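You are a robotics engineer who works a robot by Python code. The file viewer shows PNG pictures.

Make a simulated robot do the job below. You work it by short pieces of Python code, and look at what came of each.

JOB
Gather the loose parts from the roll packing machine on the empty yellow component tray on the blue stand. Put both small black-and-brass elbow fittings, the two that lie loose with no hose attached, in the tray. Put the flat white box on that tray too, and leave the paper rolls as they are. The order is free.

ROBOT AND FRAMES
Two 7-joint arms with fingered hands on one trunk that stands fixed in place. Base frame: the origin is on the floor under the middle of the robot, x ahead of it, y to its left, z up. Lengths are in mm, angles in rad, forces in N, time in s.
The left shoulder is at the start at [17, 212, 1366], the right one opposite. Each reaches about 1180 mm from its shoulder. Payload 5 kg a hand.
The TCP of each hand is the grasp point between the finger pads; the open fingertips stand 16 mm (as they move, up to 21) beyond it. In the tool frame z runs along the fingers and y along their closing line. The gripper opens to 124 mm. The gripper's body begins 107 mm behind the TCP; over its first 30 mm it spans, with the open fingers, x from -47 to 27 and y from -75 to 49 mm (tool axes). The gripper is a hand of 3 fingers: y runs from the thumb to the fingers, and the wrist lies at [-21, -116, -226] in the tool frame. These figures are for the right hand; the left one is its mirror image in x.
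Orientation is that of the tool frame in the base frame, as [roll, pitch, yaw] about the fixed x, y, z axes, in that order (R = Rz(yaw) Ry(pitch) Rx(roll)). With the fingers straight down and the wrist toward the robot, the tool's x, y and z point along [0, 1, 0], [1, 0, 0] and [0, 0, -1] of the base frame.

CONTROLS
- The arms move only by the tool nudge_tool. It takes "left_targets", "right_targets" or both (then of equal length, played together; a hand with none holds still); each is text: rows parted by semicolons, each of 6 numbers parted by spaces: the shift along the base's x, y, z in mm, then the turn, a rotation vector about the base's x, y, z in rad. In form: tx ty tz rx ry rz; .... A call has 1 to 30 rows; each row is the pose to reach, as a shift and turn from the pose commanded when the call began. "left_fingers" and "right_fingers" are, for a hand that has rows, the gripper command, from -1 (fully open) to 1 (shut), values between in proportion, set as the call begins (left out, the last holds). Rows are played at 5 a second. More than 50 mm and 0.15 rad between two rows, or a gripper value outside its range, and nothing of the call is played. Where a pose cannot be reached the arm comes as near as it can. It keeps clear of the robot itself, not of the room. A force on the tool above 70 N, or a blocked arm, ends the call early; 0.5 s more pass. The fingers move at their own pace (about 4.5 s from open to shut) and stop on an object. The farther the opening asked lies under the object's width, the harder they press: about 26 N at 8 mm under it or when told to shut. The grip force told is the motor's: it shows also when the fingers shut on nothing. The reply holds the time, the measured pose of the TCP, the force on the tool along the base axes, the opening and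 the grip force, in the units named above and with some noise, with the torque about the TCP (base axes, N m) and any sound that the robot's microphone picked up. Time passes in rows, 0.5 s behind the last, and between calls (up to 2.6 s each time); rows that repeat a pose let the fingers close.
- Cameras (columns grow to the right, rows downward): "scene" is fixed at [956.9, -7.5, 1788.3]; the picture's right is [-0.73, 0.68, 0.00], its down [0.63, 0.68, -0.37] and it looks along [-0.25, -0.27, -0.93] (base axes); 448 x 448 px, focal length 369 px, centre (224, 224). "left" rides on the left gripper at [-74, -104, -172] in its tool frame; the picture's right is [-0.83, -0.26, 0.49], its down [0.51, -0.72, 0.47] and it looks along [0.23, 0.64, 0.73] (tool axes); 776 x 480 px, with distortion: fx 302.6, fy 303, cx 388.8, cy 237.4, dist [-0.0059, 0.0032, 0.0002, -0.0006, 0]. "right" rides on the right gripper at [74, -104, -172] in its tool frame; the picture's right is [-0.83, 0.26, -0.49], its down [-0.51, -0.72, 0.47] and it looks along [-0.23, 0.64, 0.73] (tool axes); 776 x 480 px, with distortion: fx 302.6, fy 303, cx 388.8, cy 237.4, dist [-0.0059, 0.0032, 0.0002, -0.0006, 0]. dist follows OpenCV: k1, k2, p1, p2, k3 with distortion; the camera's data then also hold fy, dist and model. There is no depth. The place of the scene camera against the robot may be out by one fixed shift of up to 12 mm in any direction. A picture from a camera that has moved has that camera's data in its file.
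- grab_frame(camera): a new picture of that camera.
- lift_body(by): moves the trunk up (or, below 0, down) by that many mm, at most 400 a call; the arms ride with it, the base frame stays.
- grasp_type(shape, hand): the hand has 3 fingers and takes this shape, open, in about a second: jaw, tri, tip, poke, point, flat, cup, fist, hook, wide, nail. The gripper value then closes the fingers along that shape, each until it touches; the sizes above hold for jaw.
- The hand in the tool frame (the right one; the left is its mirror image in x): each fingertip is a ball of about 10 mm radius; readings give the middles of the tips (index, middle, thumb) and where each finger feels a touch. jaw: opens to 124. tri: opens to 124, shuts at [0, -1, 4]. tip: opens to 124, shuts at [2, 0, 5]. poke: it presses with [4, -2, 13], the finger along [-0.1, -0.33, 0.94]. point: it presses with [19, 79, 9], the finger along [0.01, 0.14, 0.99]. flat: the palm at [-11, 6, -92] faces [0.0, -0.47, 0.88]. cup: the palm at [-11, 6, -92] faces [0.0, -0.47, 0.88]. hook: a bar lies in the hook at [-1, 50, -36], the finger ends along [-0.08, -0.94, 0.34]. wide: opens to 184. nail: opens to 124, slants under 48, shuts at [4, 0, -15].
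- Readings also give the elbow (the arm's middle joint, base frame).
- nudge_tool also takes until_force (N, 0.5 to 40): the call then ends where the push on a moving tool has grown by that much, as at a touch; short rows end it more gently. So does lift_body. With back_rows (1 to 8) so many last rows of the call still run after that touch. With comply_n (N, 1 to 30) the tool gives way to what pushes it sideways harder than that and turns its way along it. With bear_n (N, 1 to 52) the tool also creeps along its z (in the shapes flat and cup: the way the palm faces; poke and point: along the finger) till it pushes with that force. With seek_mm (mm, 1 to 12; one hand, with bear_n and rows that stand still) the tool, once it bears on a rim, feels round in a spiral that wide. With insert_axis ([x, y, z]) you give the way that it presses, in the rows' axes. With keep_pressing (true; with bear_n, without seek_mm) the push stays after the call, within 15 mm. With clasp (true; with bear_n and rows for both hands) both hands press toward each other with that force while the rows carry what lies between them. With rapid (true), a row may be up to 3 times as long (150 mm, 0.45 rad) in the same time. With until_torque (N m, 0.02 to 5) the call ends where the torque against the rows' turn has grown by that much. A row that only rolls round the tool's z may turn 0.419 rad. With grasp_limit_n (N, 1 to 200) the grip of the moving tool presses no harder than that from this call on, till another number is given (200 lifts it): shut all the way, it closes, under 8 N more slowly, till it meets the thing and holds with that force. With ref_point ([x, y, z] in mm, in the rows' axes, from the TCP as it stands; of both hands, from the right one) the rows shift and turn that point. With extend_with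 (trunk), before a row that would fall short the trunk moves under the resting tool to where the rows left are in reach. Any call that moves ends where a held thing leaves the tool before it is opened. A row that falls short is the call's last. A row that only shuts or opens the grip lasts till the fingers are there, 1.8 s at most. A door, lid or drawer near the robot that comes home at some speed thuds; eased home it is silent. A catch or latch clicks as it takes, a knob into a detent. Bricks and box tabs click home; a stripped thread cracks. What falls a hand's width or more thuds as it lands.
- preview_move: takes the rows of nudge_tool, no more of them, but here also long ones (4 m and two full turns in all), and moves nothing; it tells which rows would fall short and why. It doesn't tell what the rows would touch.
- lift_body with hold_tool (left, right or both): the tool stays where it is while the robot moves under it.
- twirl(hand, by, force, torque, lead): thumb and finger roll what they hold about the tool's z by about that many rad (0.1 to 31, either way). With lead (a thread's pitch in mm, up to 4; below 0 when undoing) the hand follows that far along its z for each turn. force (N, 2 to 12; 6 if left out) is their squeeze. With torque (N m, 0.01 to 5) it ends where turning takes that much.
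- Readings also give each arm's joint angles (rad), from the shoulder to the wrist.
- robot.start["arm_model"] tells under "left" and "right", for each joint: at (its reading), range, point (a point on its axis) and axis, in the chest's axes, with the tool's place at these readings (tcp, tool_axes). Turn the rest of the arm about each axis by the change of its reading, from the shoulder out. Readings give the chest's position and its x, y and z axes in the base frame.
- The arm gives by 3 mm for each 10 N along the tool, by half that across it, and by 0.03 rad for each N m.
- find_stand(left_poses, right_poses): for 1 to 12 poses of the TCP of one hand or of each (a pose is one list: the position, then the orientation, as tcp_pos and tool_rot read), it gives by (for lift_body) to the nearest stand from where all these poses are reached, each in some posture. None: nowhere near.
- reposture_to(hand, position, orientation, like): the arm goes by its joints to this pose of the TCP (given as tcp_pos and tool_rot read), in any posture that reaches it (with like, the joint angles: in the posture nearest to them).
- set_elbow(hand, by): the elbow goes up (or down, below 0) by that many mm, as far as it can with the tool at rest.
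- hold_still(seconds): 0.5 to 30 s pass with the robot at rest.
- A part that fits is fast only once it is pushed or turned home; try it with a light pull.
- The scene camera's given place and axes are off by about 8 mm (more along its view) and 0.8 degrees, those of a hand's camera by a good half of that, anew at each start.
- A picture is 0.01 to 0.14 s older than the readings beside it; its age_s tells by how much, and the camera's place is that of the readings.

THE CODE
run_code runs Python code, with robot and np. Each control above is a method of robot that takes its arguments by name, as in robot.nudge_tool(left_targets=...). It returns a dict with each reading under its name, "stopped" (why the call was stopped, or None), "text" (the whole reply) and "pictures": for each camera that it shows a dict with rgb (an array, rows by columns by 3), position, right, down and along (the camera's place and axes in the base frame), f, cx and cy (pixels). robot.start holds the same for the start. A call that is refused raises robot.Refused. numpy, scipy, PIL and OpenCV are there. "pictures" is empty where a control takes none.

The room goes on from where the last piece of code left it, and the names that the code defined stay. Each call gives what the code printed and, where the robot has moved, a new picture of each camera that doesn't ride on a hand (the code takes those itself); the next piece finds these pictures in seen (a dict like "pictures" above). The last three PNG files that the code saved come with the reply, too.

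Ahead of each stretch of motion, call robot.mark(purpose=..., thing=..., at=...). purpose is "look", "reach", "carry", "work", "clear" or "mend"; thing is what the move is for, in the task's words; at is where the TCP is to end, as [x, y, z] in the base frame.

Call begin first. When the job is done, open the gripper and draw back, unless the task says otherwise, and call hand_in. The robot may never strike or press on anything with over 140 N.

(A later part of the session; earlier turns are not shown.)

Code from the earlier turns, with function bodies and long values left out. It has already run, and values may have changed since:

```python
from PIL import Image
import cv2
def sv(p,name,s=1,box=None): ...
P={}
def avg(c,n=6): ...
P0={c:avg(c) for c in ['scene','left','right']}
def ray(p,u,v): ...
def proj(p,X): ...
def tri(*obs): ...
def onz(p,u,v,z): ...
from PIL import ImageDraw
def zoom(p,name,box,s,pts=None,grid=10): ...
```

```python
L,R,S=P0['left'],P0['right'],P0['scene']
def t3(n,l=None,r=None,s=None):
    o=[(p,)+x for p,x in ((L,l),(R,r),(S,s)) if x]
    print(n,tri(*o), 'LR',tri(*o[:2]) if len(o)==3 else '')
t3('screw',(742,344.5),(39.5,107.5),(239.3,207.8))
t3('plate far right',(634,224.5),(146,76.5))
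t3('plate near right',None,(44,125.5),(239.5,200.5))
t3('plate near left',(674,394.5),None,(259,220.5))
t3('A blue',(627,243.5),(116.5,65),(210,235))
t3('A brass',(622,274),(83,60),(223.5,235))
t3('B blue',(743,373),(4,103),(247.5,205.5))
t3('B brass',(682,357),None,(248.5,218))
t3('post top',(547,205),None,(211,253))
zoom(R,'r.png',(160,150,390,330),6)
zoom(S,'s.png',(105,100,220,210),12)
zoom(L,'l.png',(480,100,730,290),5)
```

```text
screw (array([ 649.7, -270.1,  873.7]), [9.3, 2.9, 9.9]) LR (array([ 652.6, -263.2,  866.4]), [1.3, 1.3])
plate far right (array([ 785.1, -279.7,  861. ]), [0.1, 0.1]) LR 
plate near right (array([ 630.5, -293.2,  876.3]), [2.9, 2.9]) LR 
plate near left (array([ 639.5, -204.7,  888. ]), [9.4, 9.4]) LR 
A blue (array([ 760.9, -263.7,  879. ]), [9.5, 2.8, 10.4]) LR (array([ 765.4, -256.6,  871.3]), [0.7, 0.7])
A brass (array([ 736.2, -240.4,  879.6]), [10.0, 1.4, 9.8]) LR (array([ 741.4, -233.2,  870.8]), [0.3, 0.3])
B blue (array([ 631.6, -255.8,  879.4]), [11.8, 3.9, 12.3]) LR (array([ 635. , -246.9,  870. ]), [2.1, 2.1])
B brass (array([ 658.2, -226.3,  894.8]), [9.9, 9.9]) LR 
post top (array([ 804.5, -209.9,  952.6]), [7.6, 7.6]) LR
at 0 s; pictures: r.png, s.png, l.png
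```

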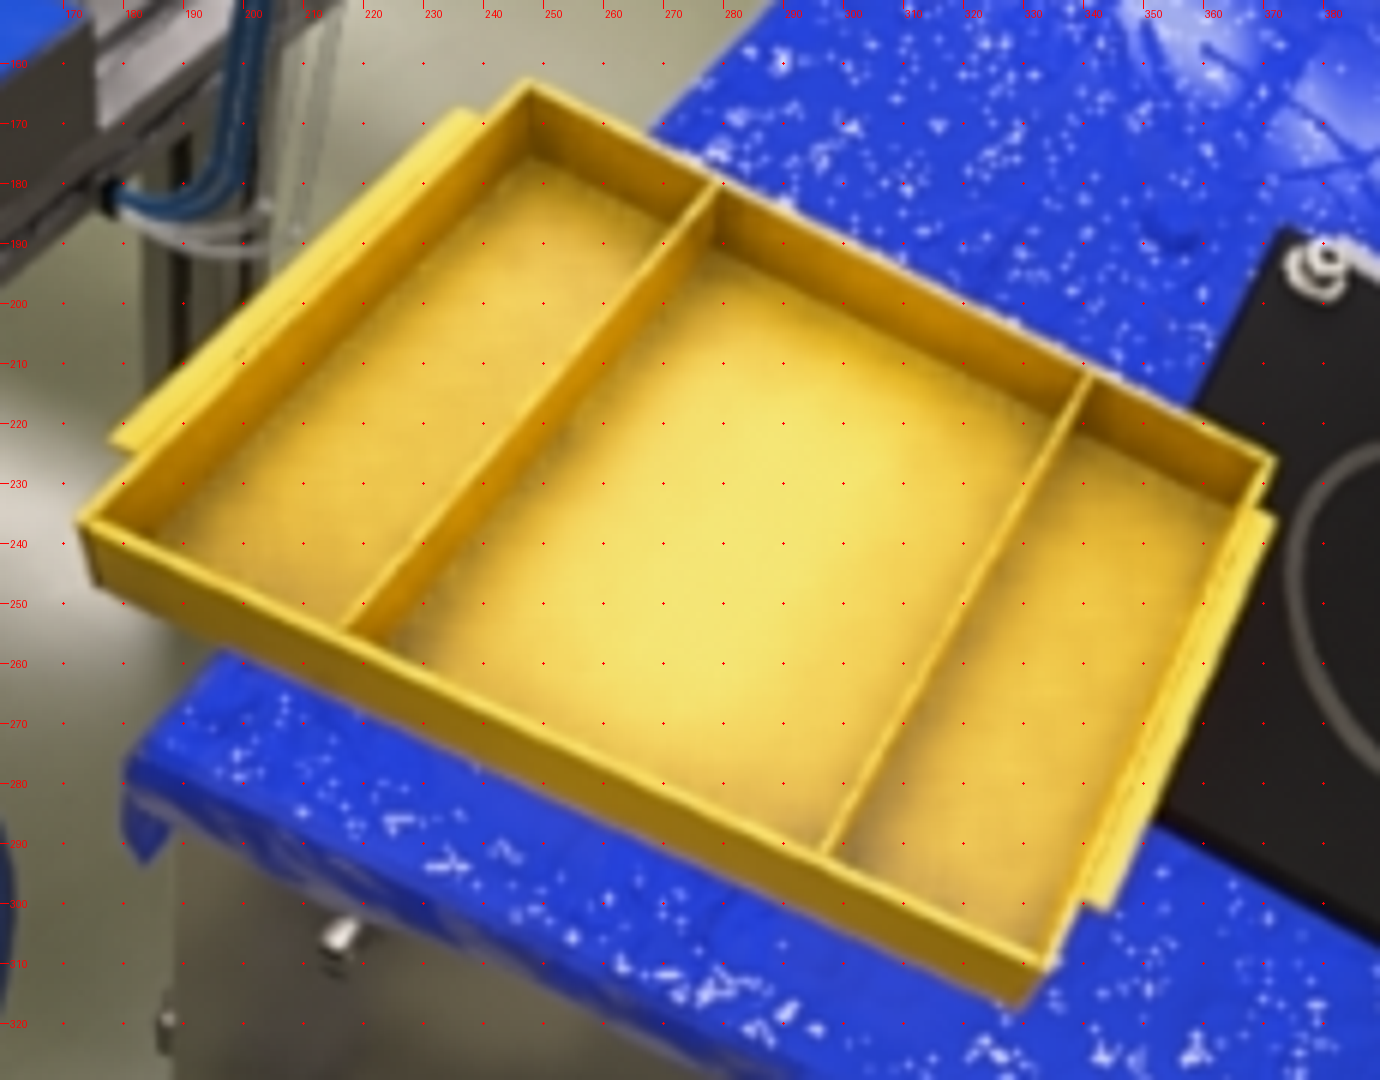

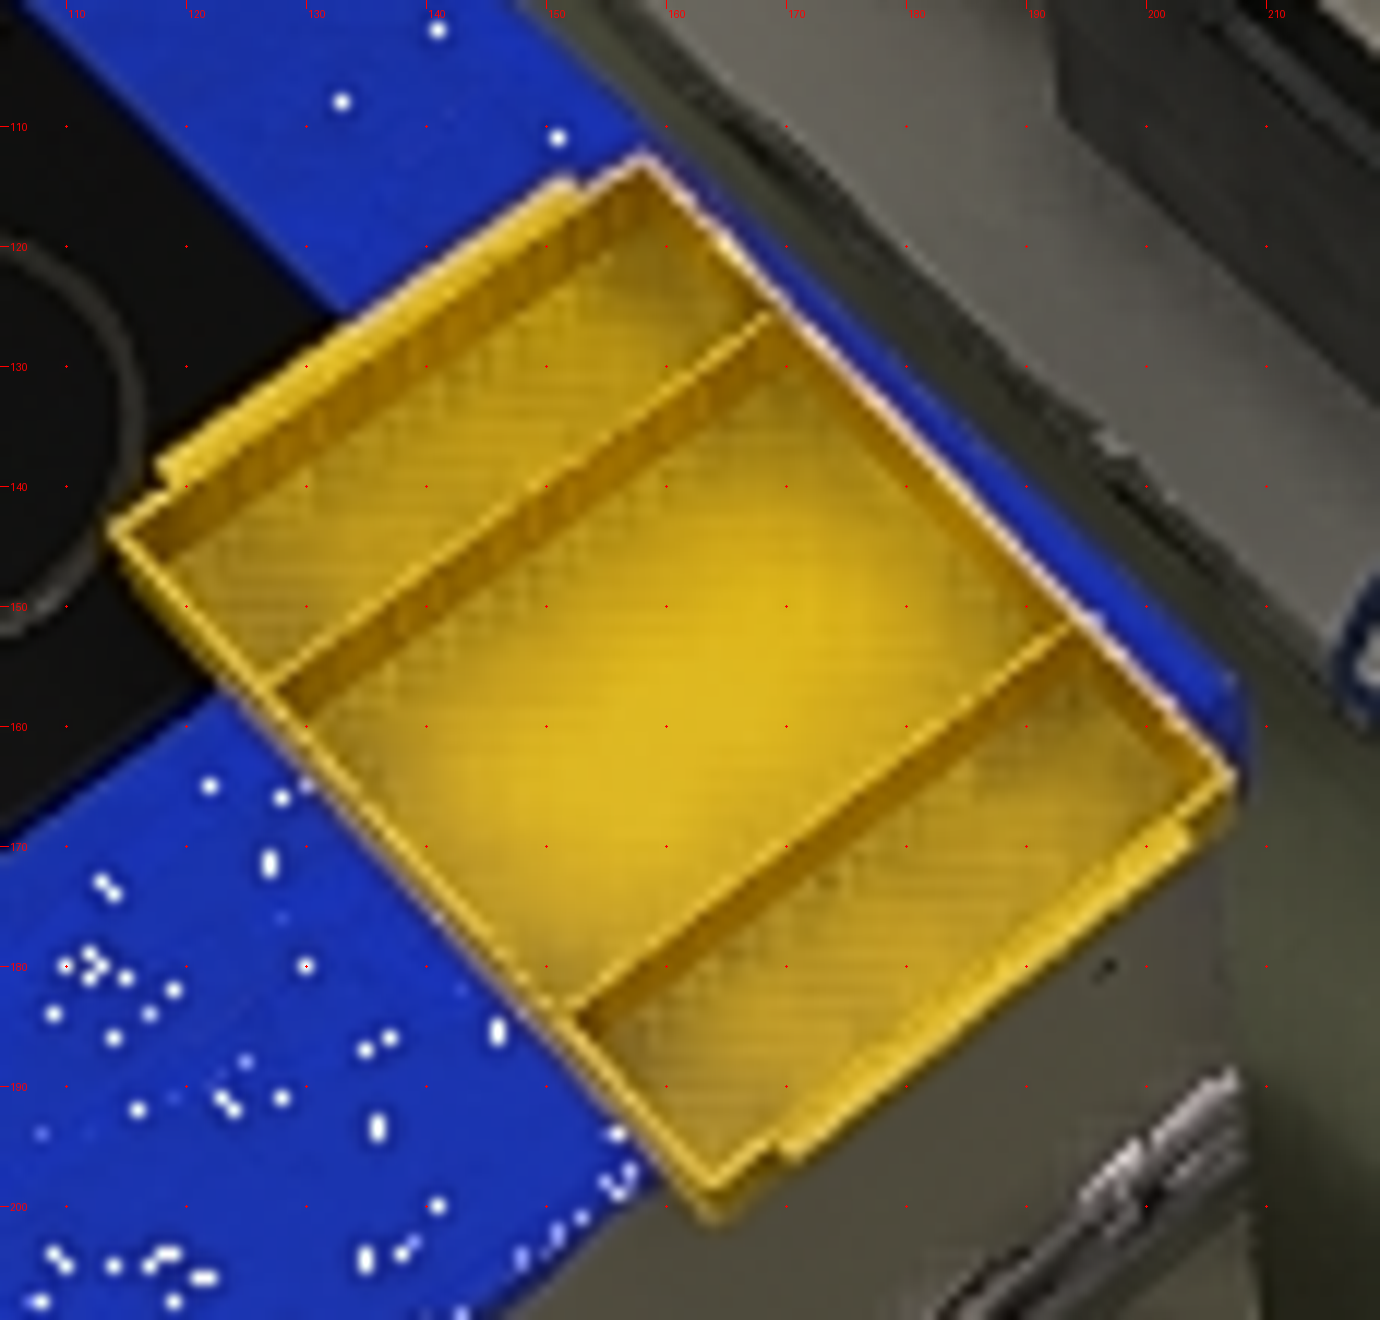

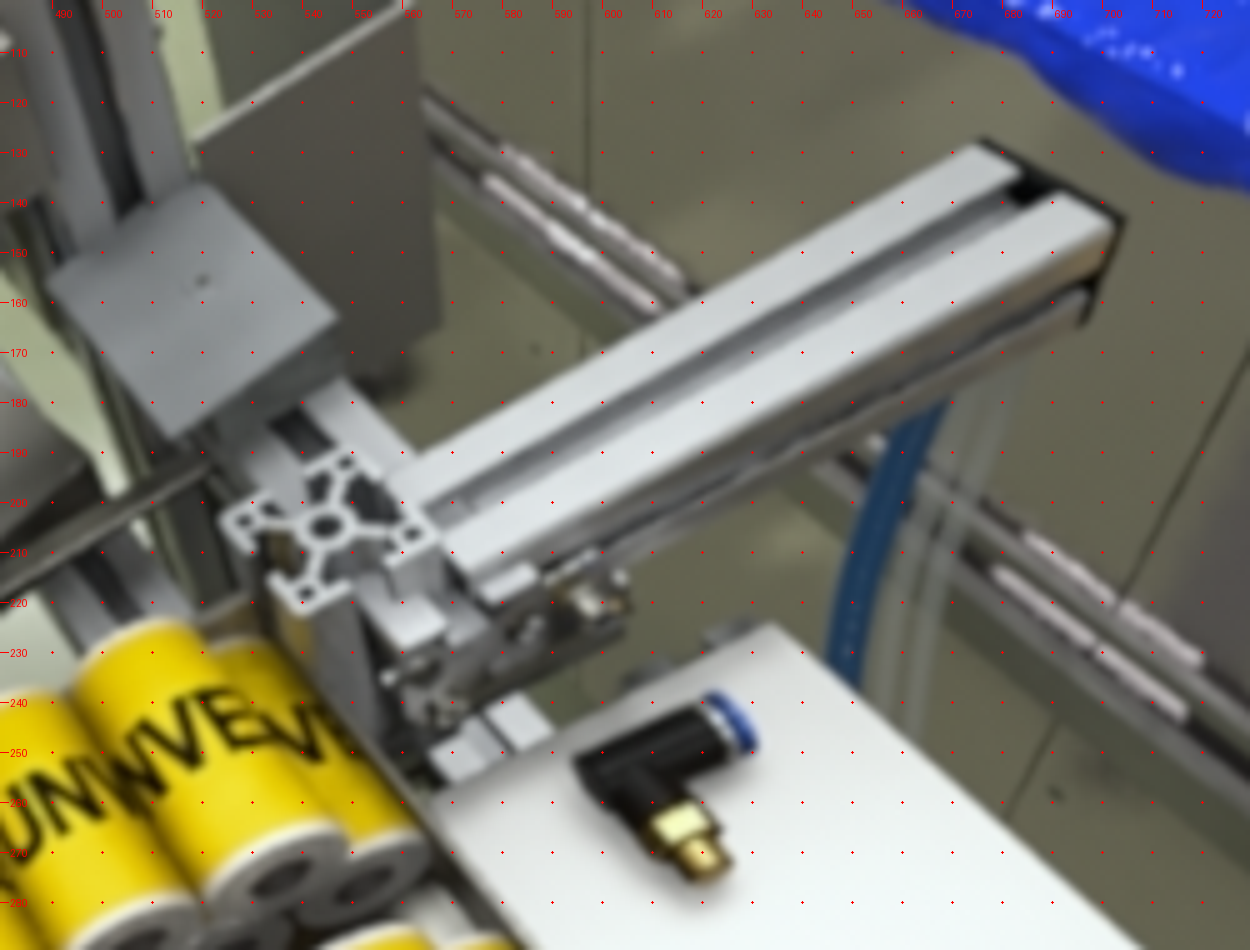

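```python
from scipy.spatial.transform import Rotation as Ro
st=robot.start
def pose(r,h): return np.array(r[h+'_tcp_pos'],float),Ro.from_euler('xyz',r[h+'_tool_rot']).as_matrix()
def tips(r,h):
    p,M=pose(r,h);return p+np.array(r[h+'_fingertips'])@M.T
zoom(S,'a.png',(120,0,210,80),8,tips(st,'right'))
zoom(S,'b.png',(235,245,325,325),8,tips(st,'left'))
zoom(S,'c.png',(120,200,210,280),8)
zoom(S,'d.png',(215,50,305,130),8)
def mont(names,out,cols=2):
    ims=[Image.open(n) for n in names];w=max(i.width for i in ims);h=max(i.height for i in ims)
    M=Image.new('RGB',(w*cols,h*((len(ims)+cols-1)//cols)))
    for k,i in enumerate(ims):M.paste(i,(k%cols*w,k//cols*h))
    M.save(out)
mont(['a.png','b.png','c.png','d.png'],'s.png')
zoom(R,'r.png',(320,170,500,460),4,tips(st,'right'))
zoom(L,'l.png',(290,170,470,460),4,tips(st,'left'))
print(proj(S,tips(st,'right')),proj(S,tips(st,'left')),proj(R,tips(st,'right')),proj(L,tips(st,'left')))
```

```text
[[152.31648816  65.74361822]
 [146.1055479   60.35529009]
 [192.61964773  34.37472025]] [[259.74945895 295.673595  ]
 [268.84006148 304.98146795]
 [311.398994   251.0589564 ]] [[404.627272   223.7452329 ]
 [427.87883351 238.81009397]
 [361.42604467 410.18308365]] [[371.26456907 224.52412922]
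 [348.44959428 240.64189328]
 [416.71108444 413.73146195]]
at 0 s; pictures: s.png, r.png, l.png
```

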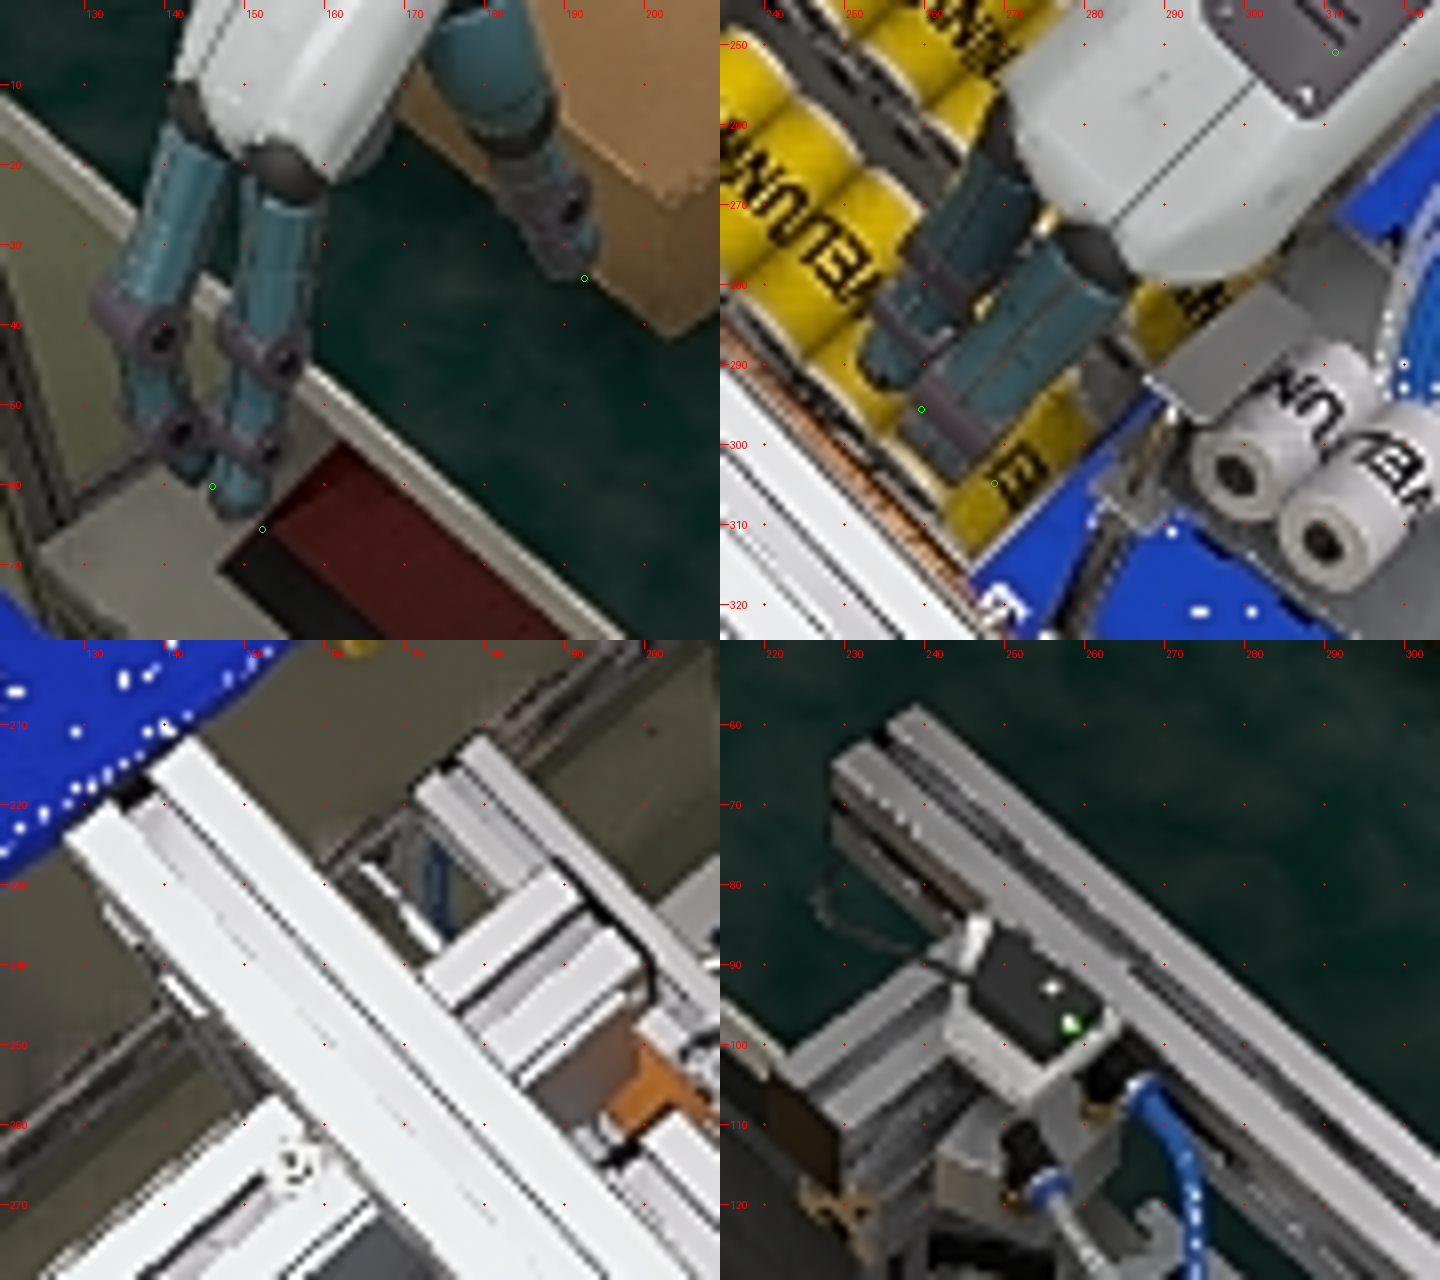

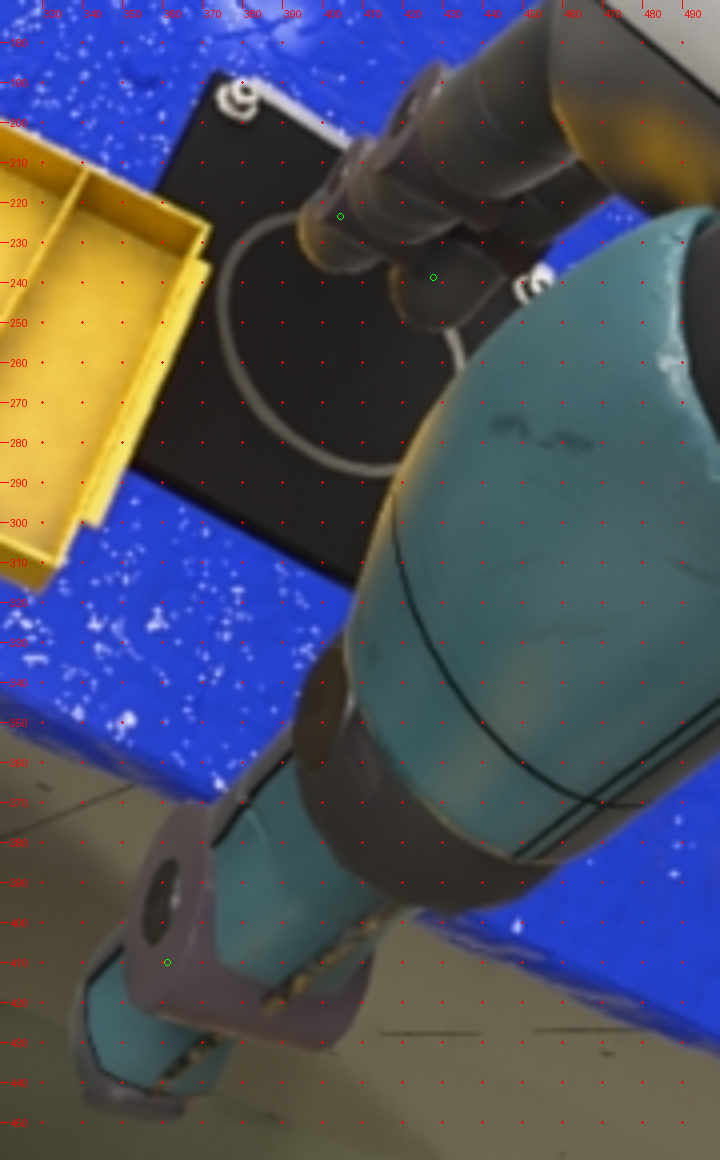

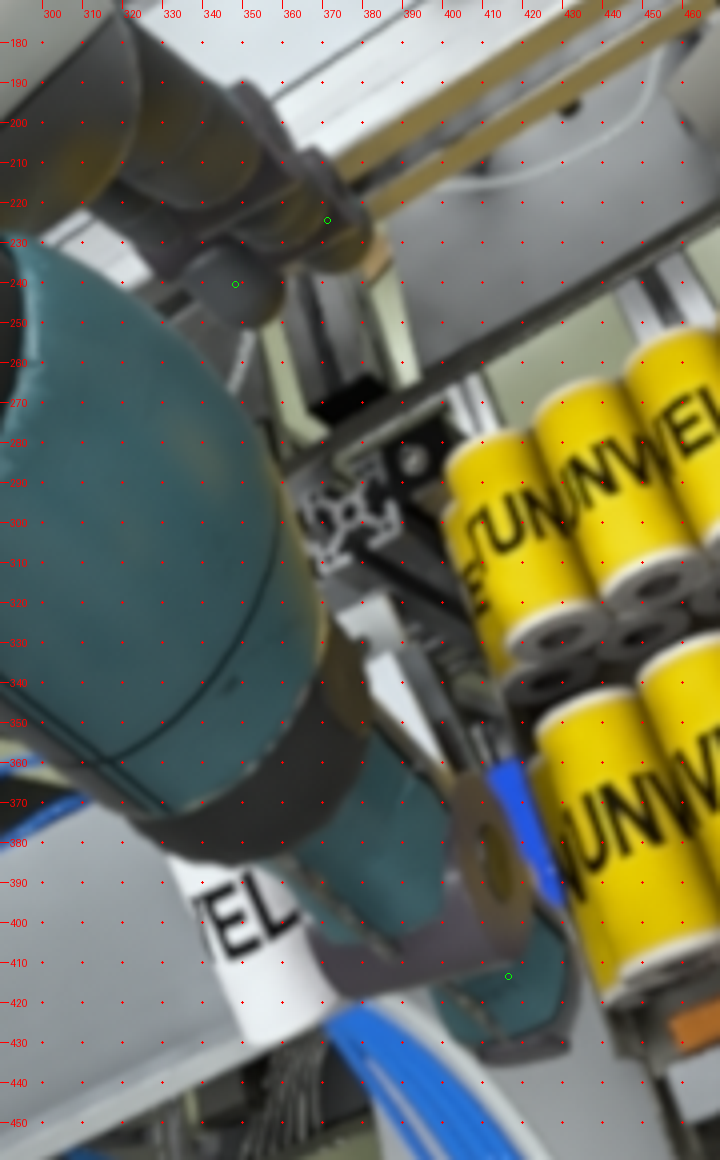

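```python
from scipy.optimize import least_squares
L['cam']='left';R['cam']='right';S['cam']='scene'
CAL={c:np.zeros(6) for c in ['scene','left','right']}
def corr(p,cal=None):
    c=(cal or CAL)[p['cam']]
    M=np.stack([p['right'],p['down'],p['along']],1)
    q=dict(p);q['position']=p['position']+M@c[:3]
    M2=M@Ro.from_rotvec(c[3:]).as_matrix()
    q['right'],q['down'],q['along']=M2.T
    return q
OBS={
'screw':[(L,742,344.5),(R,39.5,107.5),(S,239.3,207.8)],
'pfr':[(L,634,224.5),(R,146,76.5)],
'pnr':[(R,44,125.5),(S,239.5,200.5)],
'Ablue':[(L,627,243.5),(R,116.5,65),(S,210,235)],
'Abrass':[(L,622,274),(R,83,60),(S,223.5,235)],
'Bblue':[(L,743,373),(R,4,103),(S,247.5,205.5)],
'Bbrass':[(L,682,357),(S,248.5,218)],
'post':[(L,545,204.5),(S,210.3,253)],
't_fl':[(R,247.5,162.5),(S,163.8,199.3)],
't_nl':[(R,172,235.8),(S,207.6,164)],
't_fr':[(R,372.5,225.8),(S,113.3,143.5)],
't_nr':[(R,334.5,311.5),(S,158,111.8)],
'd_fl':[(R,278.5,179.3),(S,151.3,184.3)],
'd_nl':[(R,216.5,254.5),(S,194.3,151)],
'd_fr':[(R,341,211.5),(S,126.3,157)],
'd_nr':[(R,297,291.5),(S,169.7,125)],
'beam_f':[(L,675,127),(R,205.5,49.5),(S,170.8,218.3)],
'beam_n':[(L,705,143),(R,190.5,56.5),(S,179.3,211)],
'bolt1':[(R,380,192.5),(S,86.2,175)],
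}
KNOWN=[(R,tips(st,'right')[0],405.5,226,2),(R,tips(st,'right')[1],428.5,240,2),(R,tips(st,'right')[2],356,422,5),
(L,tips(st,'left')[0],371,226,2),(L,tips(st,'left')[1],349,240.5,2),(L,tips(st,'left')[2],416,413,5),
(S,tips(st,'right')[0],149.3,61,1),(S,tips(st,'right')[1],143,56,1),(S,tips(st,'right')[2],190.5,30.5,1.2),
(S,tips(st,'left')[0],256,289.5,1.2)]
LEVEL=[['t_fl','t_nl','t_fr','t_nr','d_fl','d_nl','d_fr','d_nr'],['pfr','pnr']]
def BA(verbose=True):
    global CAL,PT
    names=list(OBS);cams=['scene','left','right']
    x0=np.concatenate([np.concatenate([CAL[c] for c in cams])]+[tri(*[(corr(o[0]),o[1],o[2]) for o in OBS[n]])[0] for n in names])
    def f(x):
        cal={c:x[6*i:6*i+6] for i,c in enumerate(cams)};X=dict(zip(names,x[18:].reshape(-1,3)))
        cache={}
        def C(p):
            if id(p) not in cache: cache[id(p)]=corr(p,cal)
            return cache[id(p)]
        r=[cal['scene']/[8,8,10,.009,.009,.009],cal['left']/[3,3,4,.005,.005,.005],cal['right']/[3,3,4,.005,.005,.005]]
        for n in names:
            for p,u,v in OBS[n]: r.append((proj(C(p),X[n])[0]-[u,v])/(0.5 if p['cam']=='scene' else 1.0))
        for p,Y,u,v,s in KNOWN: r.append((proj(C(p),Y)[0]-[u,v])/s)
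        for g in LEVEL:
            z=np.array([X[n][2] for n in g]);r.append((z-z.mean())/1.0)
        return np.concatenate(r)
    s=least_squares(f,x0,loss='soft_l1',x_scale='jac')
    CAL={c:s.x[6*i:6*i+6] for i,c in enumerate(cams)};PT=dict(zip(names,s.x[18:].reshape(-1,3)))
    print('cost',s.cost,{c:CAL[c].round(4) for c in CAL})
    if verbose:
        for n in names: print(n,PT[n].round(1),[(proj(corr(p),PT[n])[0]-[u,v]).round(1).tolist() for p,u,v in OBS[n]])
        print([(proj(corr(p),Y)[0]-[u,v]).round(1).tolist() for p,Y,u,v,s_ in KNOWN])
np.set_printoptions(suppress=True,linewidth=150)
BA()
Sc=corr(S)
for z in [862,870,880]:
    print(z,[onz(Sc,u,v,z) for u,v in [(255.8,172),(278.2,174.7),(276.3,192.5),(253.3,189.5)]])
```

```text
cost 46.988454015553856 {'scene': array([ 3.8702, -2.3394, -8.6715, -0.0161,  0.0036, -0.002 ]), 'left': array([-0.238 , -0.9601, -5.9936,  0.0004,  0.0022, -0.0022]), 'right': array([ 0.5589, -2.0364,  1.1913, -0.0021, -0.0041,  0.0055])}
screw [ 650.5 -265.8  873.5] [[-0.3, 0.1], [0.2, -0.0], [0.0, -0.6]]
pfr [ 781.8 -282.4  867.7] [[0.1, -0.4], [-0.3, -0.1]]
pnr [ 635.4 -281.7  868.2] [[-0.3, 0.4], [-0.3, 0.2]]
Ablue [ 762.9 -259.4  877.4] [[-0.2, -0.0], [0.2, 0.0], [0.2, -0.1]]
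Abrass [ 738.1 -235.9  877.1] [[0.0, -0.5], [-1.7, 0.5], [-0.4, 0.1]]
Bblue [ 633.4 -249.7  877.9] [[0.4, 0.4], [1.2, -0.7], [0.5, 1.1]]
Bbrass [ 656.6 -224.1  881. ] [[0.1, -0.1], [0.1, 0.1]]
post [ 808.1 -205.9  948. ] [[-0.2, 0.1], [-0.1, -0.1]]
t_fl [ 777.5 -444.5  833.9] [[-0.5, -5.1], [-0.2, -1.1]]
t_nl [ 605.6 -445.9  833.9] [[0.2, -2.2], [0.3, -1.8]]
t_fr [ 775.4 -686.   835.4] [[0.0, 7.1], [-0.1, 0.7]]
t_nr [ 607.5 -679.3  835.4] [[-0.2, 2.2], [-0.3, 2.6]]
d_fl [ 774.5 -502.9  834.3] [[0.5, -1.3], [0.2, -0.3]]
d_nl [ 608.5 -502.7  834.3] [[0.3, -0.8], [0.3, -0.4]]
d_fr [ 775.2 -621.3  835.4] [[0.2, 2.7], [0.0, 0.9]]
d_nr [ 609.9 -618.5  835.4] [[0.0, 1.4], [-0.1, 1.9]]
beam_f [ 819.1 -342.2  937.7] [[0.2, 0.0], [-0.4, -0.0], [-0.2, 0.1]]
beam_n [ 789.5 -342.4  938.1] [[-0.2, -0.1], [0.3, 0.1], [0.2, -0.1]]
bolt1 [ 895.7 -669.9  814.8] [[-1.5, 0.1], [-0.3, -0.2]]
[[-0.3, -0.6], [0.2, 0.3], [6.5, -7.6], [0.3, 0.0], [-0.1, 1.2], [-0.9, -3.6], [0.6, -0.2], [0.7, -0.6], [-0.3, -1.2], [-0.2, 0.4]]
862 [array([ 536.3, -316.4,  862. ]), array([ 495.4, -266.9,  862. ]), array([ 539.6, -231.2,  862. ]), array([ 580.5, -281.6,  862. ])]
870 [array([ 539.9, -313.7,  870. ]), array([ 499.3, -264.6,  870. ]), array([ 543.2, -229.3,  870. ]), array([ 583.7, -279.2,  870. ])]
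880 [array([ 544.4, -310.4,  880. ]), array([ 504.3, -261.8,  880. ]), array([ 547.6, -226.9,  880. ]), array([ 587.7, -276.2,  880. ])]
at 0 s; pictures: none, as the robot has not moved
```

```python
LEVEL=[['pfr','pnr']]
BA()
Sc,Lc,Rc=corr(S),corr(L),corr(R)
zoom(R,'r.png',(0,200,260,480),5)
zoom(S,'s.png',(200,50,380,230),8)
zoom(S,'s2.png',(20,80,220,230),7)
```

```text
cost 11.1457566735703 {'scene': array([ 5.9906,  4.9276, -6.9509, -0.009 ,  0.0007,  0.003 ]), 'left': array([ 0.0476, -0.9004, -5.8304, -0.0002,  0.0025, -0.0013]), 'right': array([ 0.4607, -1.4877,  3.3676,  0.0012, -0.0024, -0.0007])}
screw [ 650.4 -266.9  870.5] [[-0.3, -0.0], [-0.0, 0.1], [-0.0, -0.6]]
pfr [ 782.1 -283.   865.3] [[0.1, -0.2], [-0.2, -0.1]]
pnr [ 635.5 -283.1  865.6] [[-0.4, 0.3], [-0.5, 0.1]]
Ablue [ 763.1 -260.2  875. ] [[-0.1, 0.0], [0.5, -0.1], [0.3, -0.0]]
Abrass [ 738.4 -236.7  874.4] [[0.1, -0.5], [-1.3, 0.4], [-0.3, 0.2]]
Bblue [ 633.1 -250.8  874.7] [[0.4, 0.3], [0.8, -0.6], [0.5, 1.1]]
Bbrass [ 656.5 -225.   877.2] [[0.1, -0.1], [0.1, 0.1]]
post [ 808.7 -206.5  946. ] [[-0.2, 0.2], [-0.1, -0.1]]
t_fl [ 777.1 -447.9  823. ] [[-0.3, 0.0], [-0.1, -0.0]]
t_nl [ 606.7 -446.9  825.1] [[-0.0, 0.0], [-0.0, -0.0]]
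t_fr [ 775.6 -677.4  853.5] [[0.0, -0.0], [0.0, 0.0]]
t_nr [ 605.  -676.   852.5] [[0.1, -0.0], [0.1, 0.0]]
d_fl [ 774.1 -504.8  832.1] [[0.5, -0.1], [0.2, 0.1]]
d_nl [ 608.7 -504.5  832.2] [[-0.1, 0.0], [-0.1, -0.0]]
d_fr [ 773.9 -619.1  844.9] [[0.4, -0.0], [0.1, 0.1]]
d_nr [ 608.  -618.   846.8] [[-0.2, 0.0], [-0.1, -0.0]]
beam_f [ 819.1 -342.8  936.3] [[0.3, 0.2], [-0.1, -0.2], [-0.2, 0.1]]
beam_n [ 789.5 -343.1  936.6] [[-0.2, 0.0], [0.5, -0.0], [0.3, -0.1]]
bolt1 [ 894.6 -670.2  818.3] [[-1.0, 0.1], [-0.2, -0.1]]
[[-0.5, -0.3], [0.1, 0.9], [4.6, -5.1], [-0.1, -0.2], [-0.5, 1.0], [-1.3, -3.8], [0.2, 0.2], [0.3, -0.1], [-0.9, -0.8], [0.3, -0.5]]
at 0 s; pictures: r.png, s.png, s2.png
```

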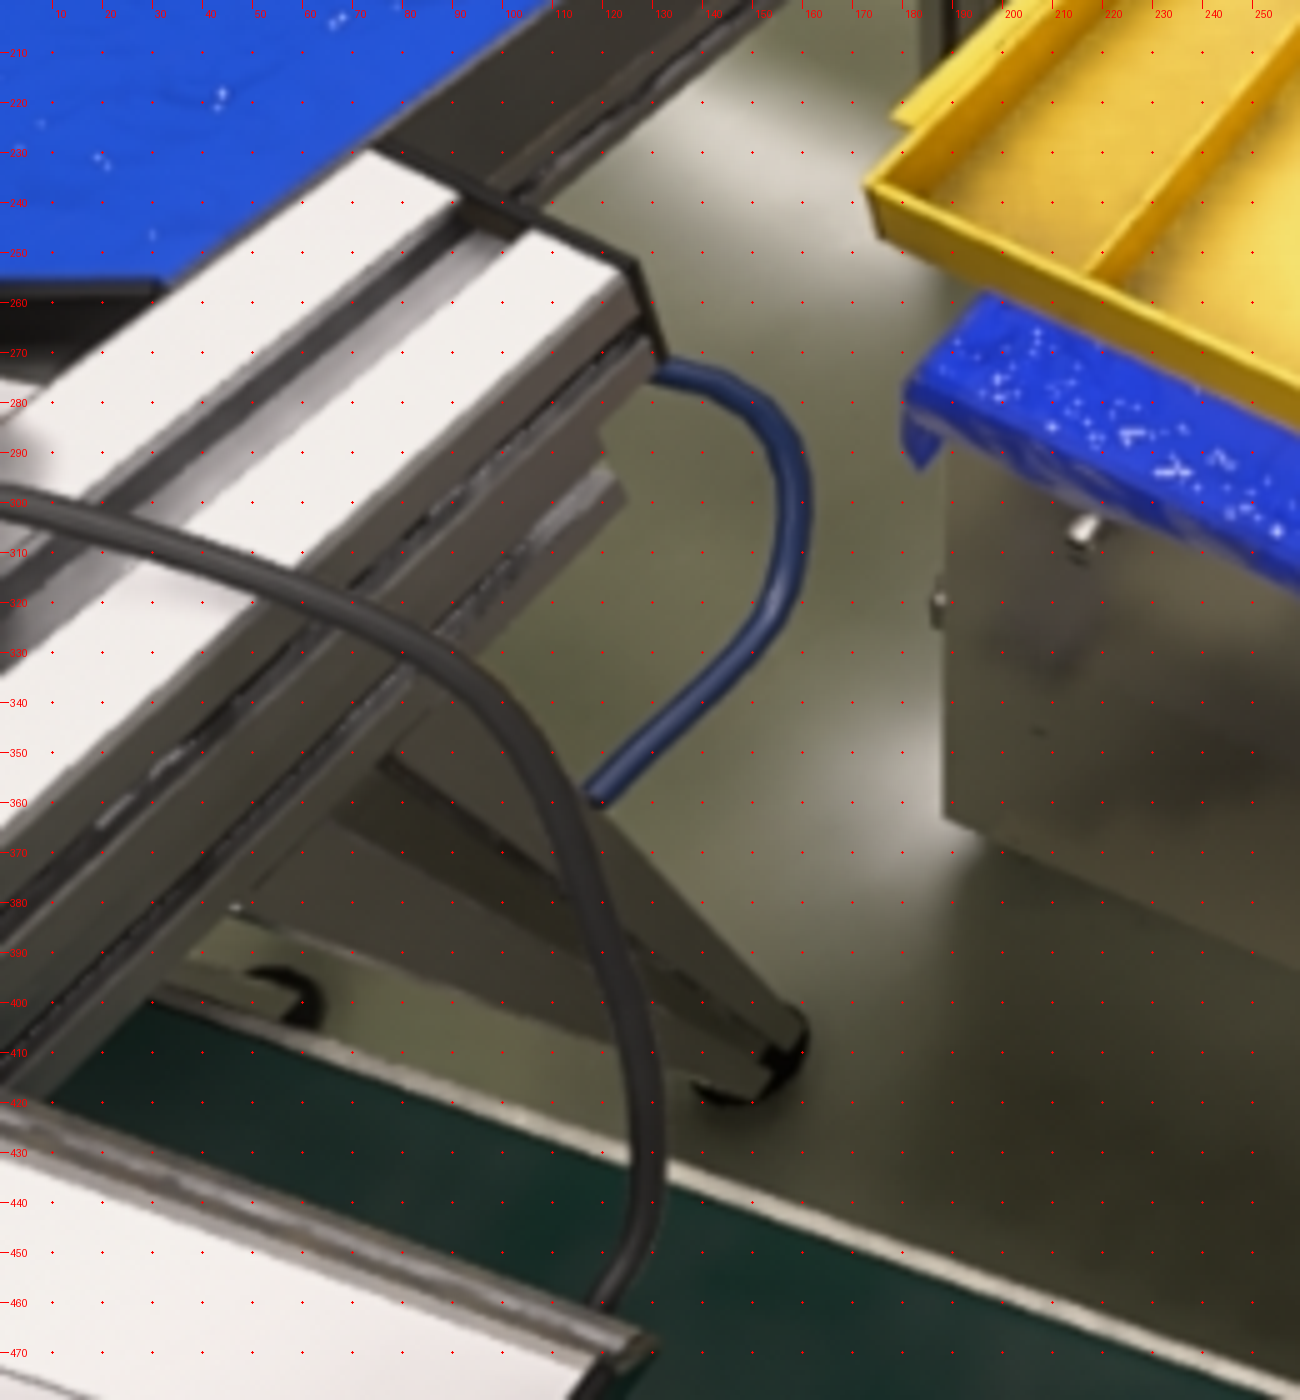

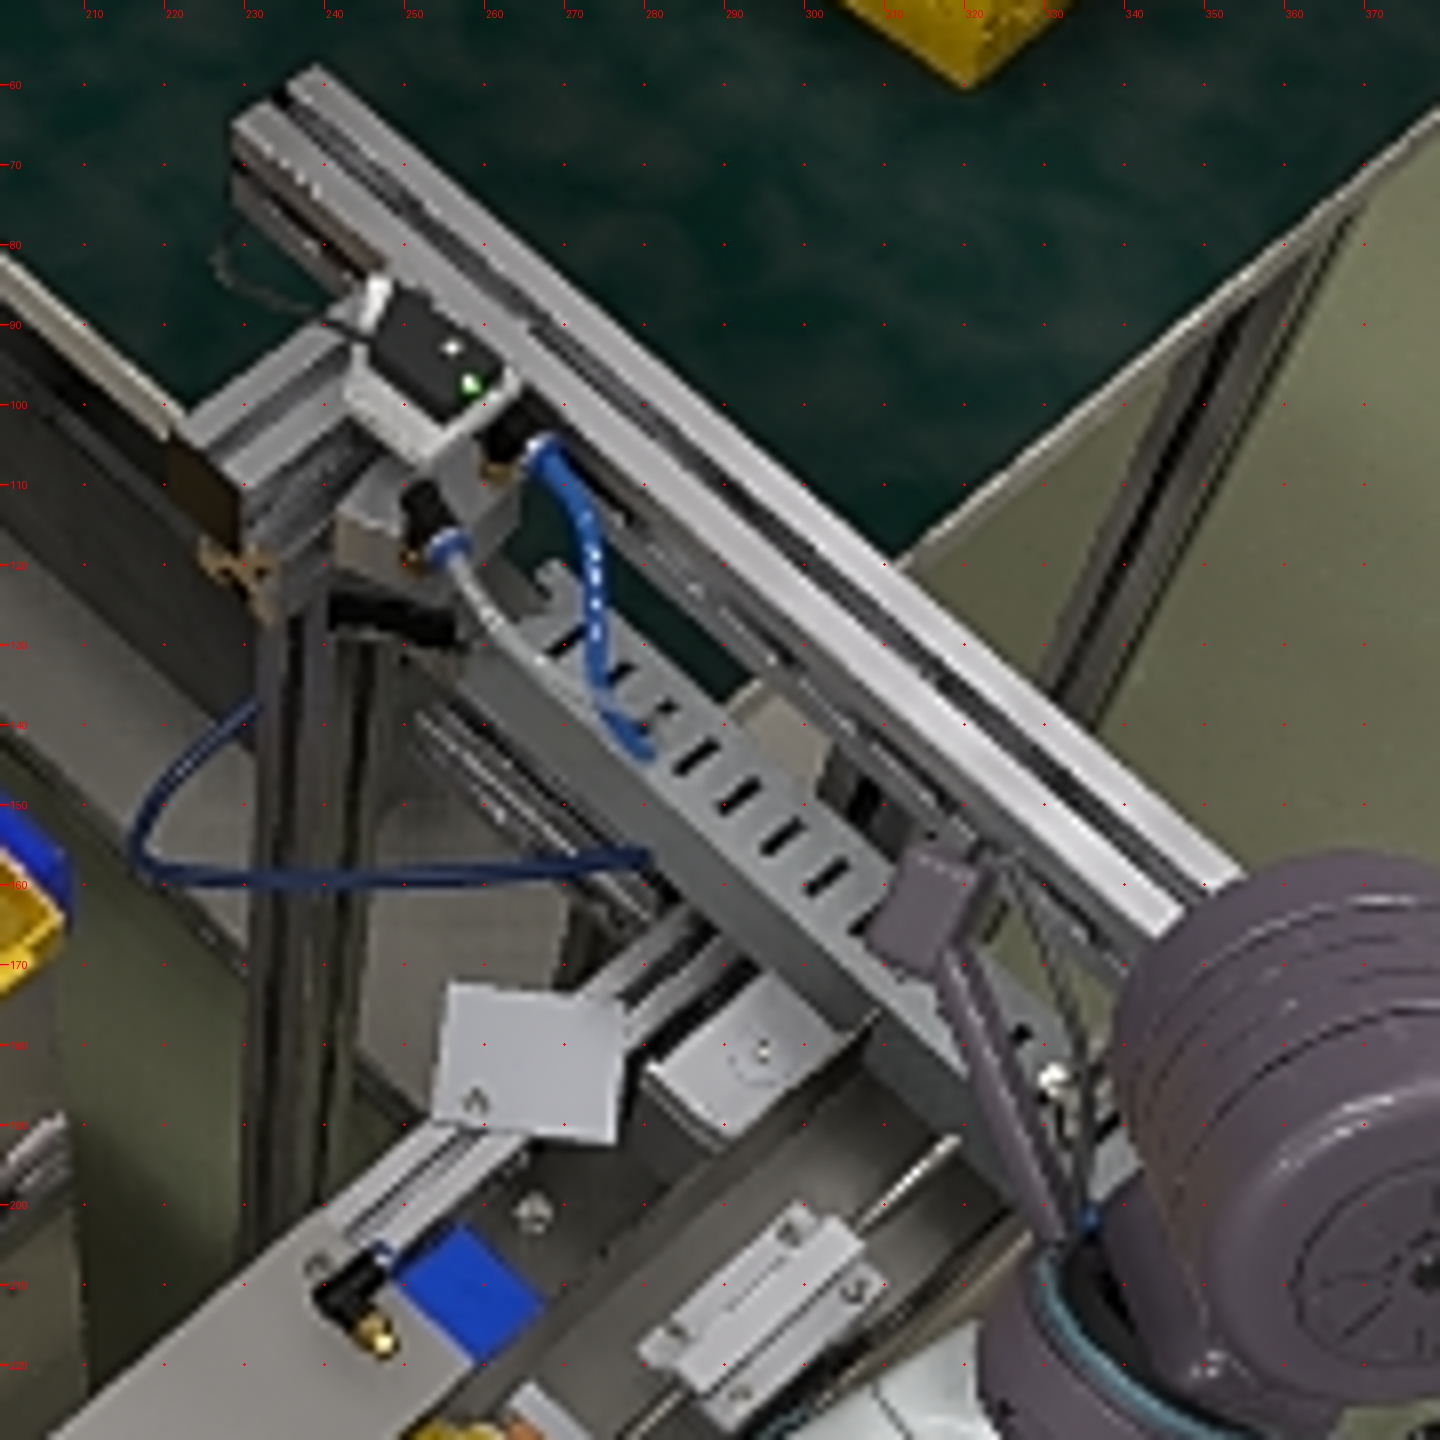

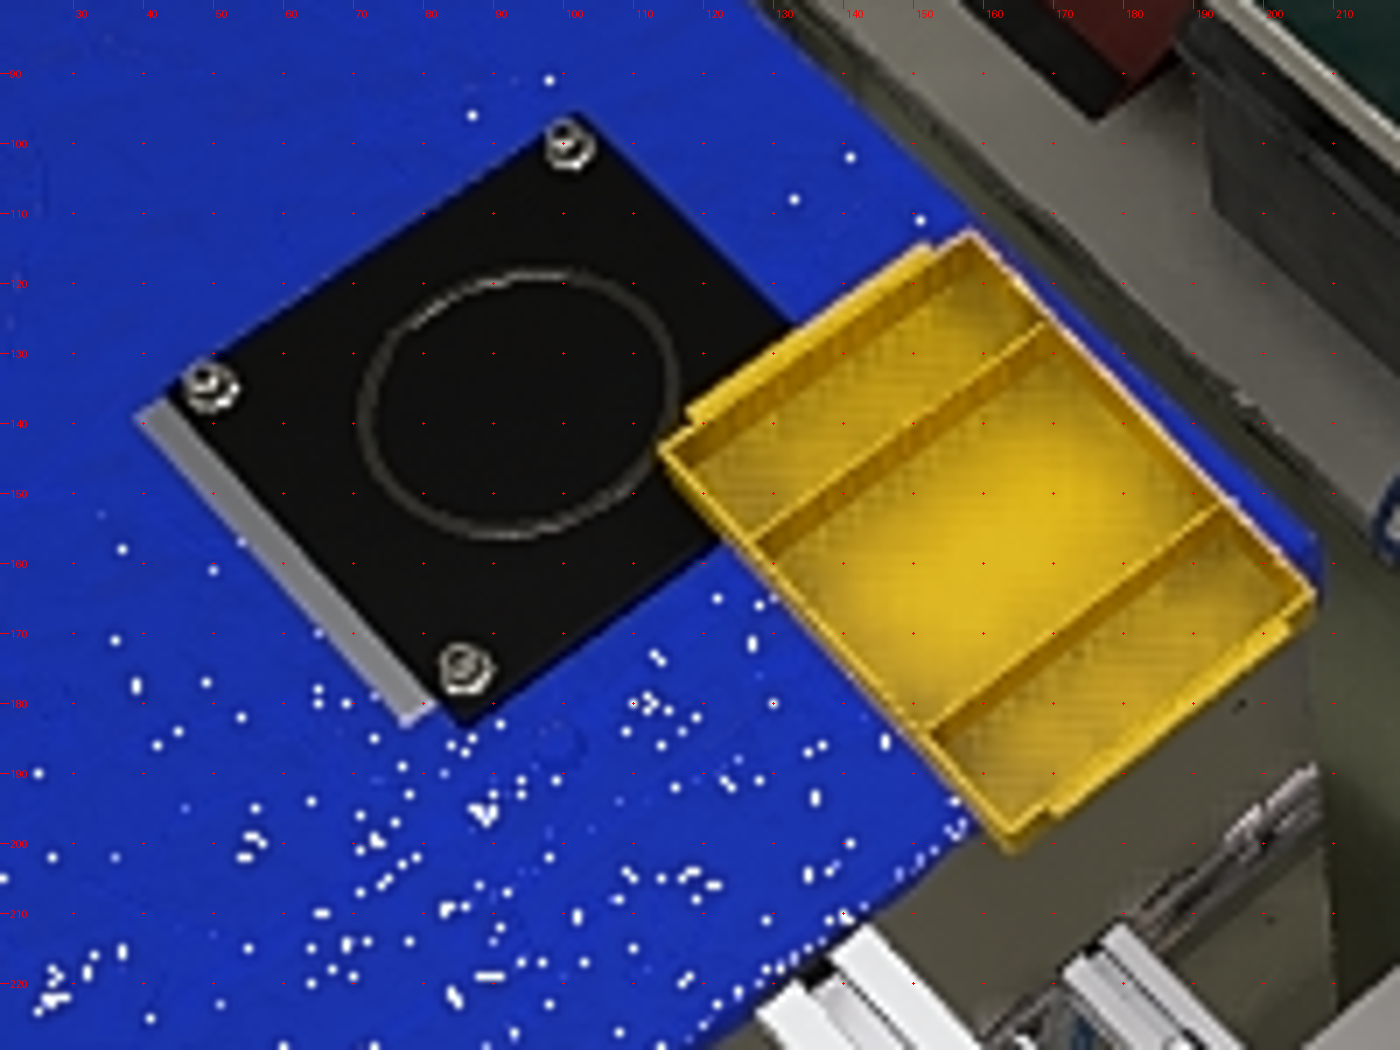

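```python
print('rear beam end',tri((Rc,130,467),(Sc,228.5,65)))
print('short beam end L',tri((Rc,75,228),(Sc,229.5,111)))
print('short beam end R',tri((Rc,127,252),(Sc,220.5,103)))
print('hose',tri((Rc,158,295),(Sc,216.5,157)))
print('stand corner',tri((Rc,180,277),(Sc,207.5,156)))
def vert(p,u,v,xy):
    o,d=ray(p,u,v);t=((np.array(xy)-o[:2])@d[:2])/(d[:2]@d[:2]);return (o+t*d).round(1)
print('tray inner floor',vert(Rc,248.7,175.3,[774.5,-453.5]),'outer bottom',vert(Rc,175,247.3,[606.7,-450.5]))
for z in [866,875,885]:
    print(z,[onz(Sc,u,v,z) for u,v in [(255.8,172),(278.2,174.7),(276.3,192.5),(253.3,189.5)]])
for z in [1000,1050,1100]:
    print('valve',z,[onz(Sc,u,v,z) for u,v in [(246,84),(264,97),(253,106),(243,95)]], 'duct',[onz(Sc,u,v,z) for u,v in [(262,128),(318,180)]])
for z in [1200,1250,1300,1350]:
    print('gantry',z,[onz(Sc,u,v,z) for u,v in [(143,211),(127,224),(189,228),(200,243),(203,260),(292,342)]])
zoom(L,'l.png',(0,0,520,300),3,grid=20)
zoom(S,'s.png',(150,210,380,448),6)
zoom(R,'r.png',(0,0,400,200),4,grid=20)
```

```text
rear beam end (array([ 406.2, -572.6,  981.2]), [1.0, 1.0])
short beam end L (array([ 513.2, -452.7,  984.5]), [0.6, 0.6])
short beam end R (array([ 513.5, -487.9,  985.3]), [0.4, 0.4])
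hose (array([ 549.7, -469.5,  774. ]), [1.0, 1.0])
stand corner (array([ 575.9, -481. ,  795.3]), [1.7, 1.7])
tray inner floor [ 775.3 -455.7  797.8] outer bottom [ 606.5 -450.2  796.4]
866 [array([ 538.7, -315. ,  866. ]), array([ 498.4, -265.5,  866. ]), array([ 542.6, -230.1,  866. ]), array([ 582.9, -280.4,  866. ])]
875 [array([ 542.8, -311.9,  875. ]), array([ 502.8, -262.9,  875. ]), array([ 546.6, -227.9,  875. ]), array([ 586.5, -277.7,  875. ])]
885 [array([ 547.3, -308.5,  885. ]), array([ 507.8, -260. ,  885. ]), array([ 551.1, -225.4,  885. ]), array([ 590.6, -274.6,  885. ])]
valve 1000 [array([ 428.8, -478.5, 1000. ]), array([ 424.1, -414.7, 1000. ]), array([ 466. , -413.9, 1000. ]), array([ 460.3, -457.5, 1000. ])] duct [array([ 497.6, -349.1, 1000. ]), array([ 504.9, -151.2, 1000. ])]
valve 1050 [array([ 462.1, -448.2, 1050. ]), array([ 457.8, -388.5, 1050. ]), array([ 497. , -387.6, 1050. ]), array([ 491.7, -428.6, 1050. ])] duct [array([ 526.6, -327. , 1050. ]), array([ 533.4, -141.6, 1050. ])]
valve 1100 [array([ 495.5, -417.9, 1100. ]), array([ 491.4, -362.2, 1100. ]), array([ 528. , -361.4, 1100. ]), array([ 523. , -399.6, 1100. ])] duct [array([ 555.6, -304.8, 1100. ]), array([ 562. , -131.9, 1100. ])]
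gantry 1200 [array([ 888. , -280.4, 1200. ]), array([ 923.3, -280.1, 1200. ]), array([ 850.1, -201.7, 1200. ]), array([ 854.2, -168.6, 1200. ]), array([ 870.3, -143. , 1200. ]), array([ 857.2,   46.8, 1200. ])]
gantry 1250 [array([ 893.8, -256.6, 1250. ]), array([ 926.2, -256.3, 1250. ]), array([ 859.1, -184.5, 1250. ]), array([ 862.9, -154.2, 1250. ]), array([ 877.7, -130.8, 1250. ]), array([ 865.6,   43. , 1250. ])]
gantry 1300 [array([ 899.7, -232.8, 1300. ]), array([ 929.1, -232.5, 1300. ]), array([ 868.2, -167.3, 1300. ]), array([ 871.6, -139.8, 1300. ]), array([ 885. , -118.6, 1300. ]), array([ 874.1,   39.2, 1300. ])]
gantry 1350 [array([ 905.5, -209. , 1350. ]), array([ 931.9, -208.7, 1350. ]), array([ 877.2, -150.2, 1350. ]), array([ 880.3, -125.5, 1350. ]), array([ 892.3, -106.4, 1350. ]), array([ 882.5,   35.4, 1350. ])]
at 0 s; pictures: l.png, s.png, r.png
```

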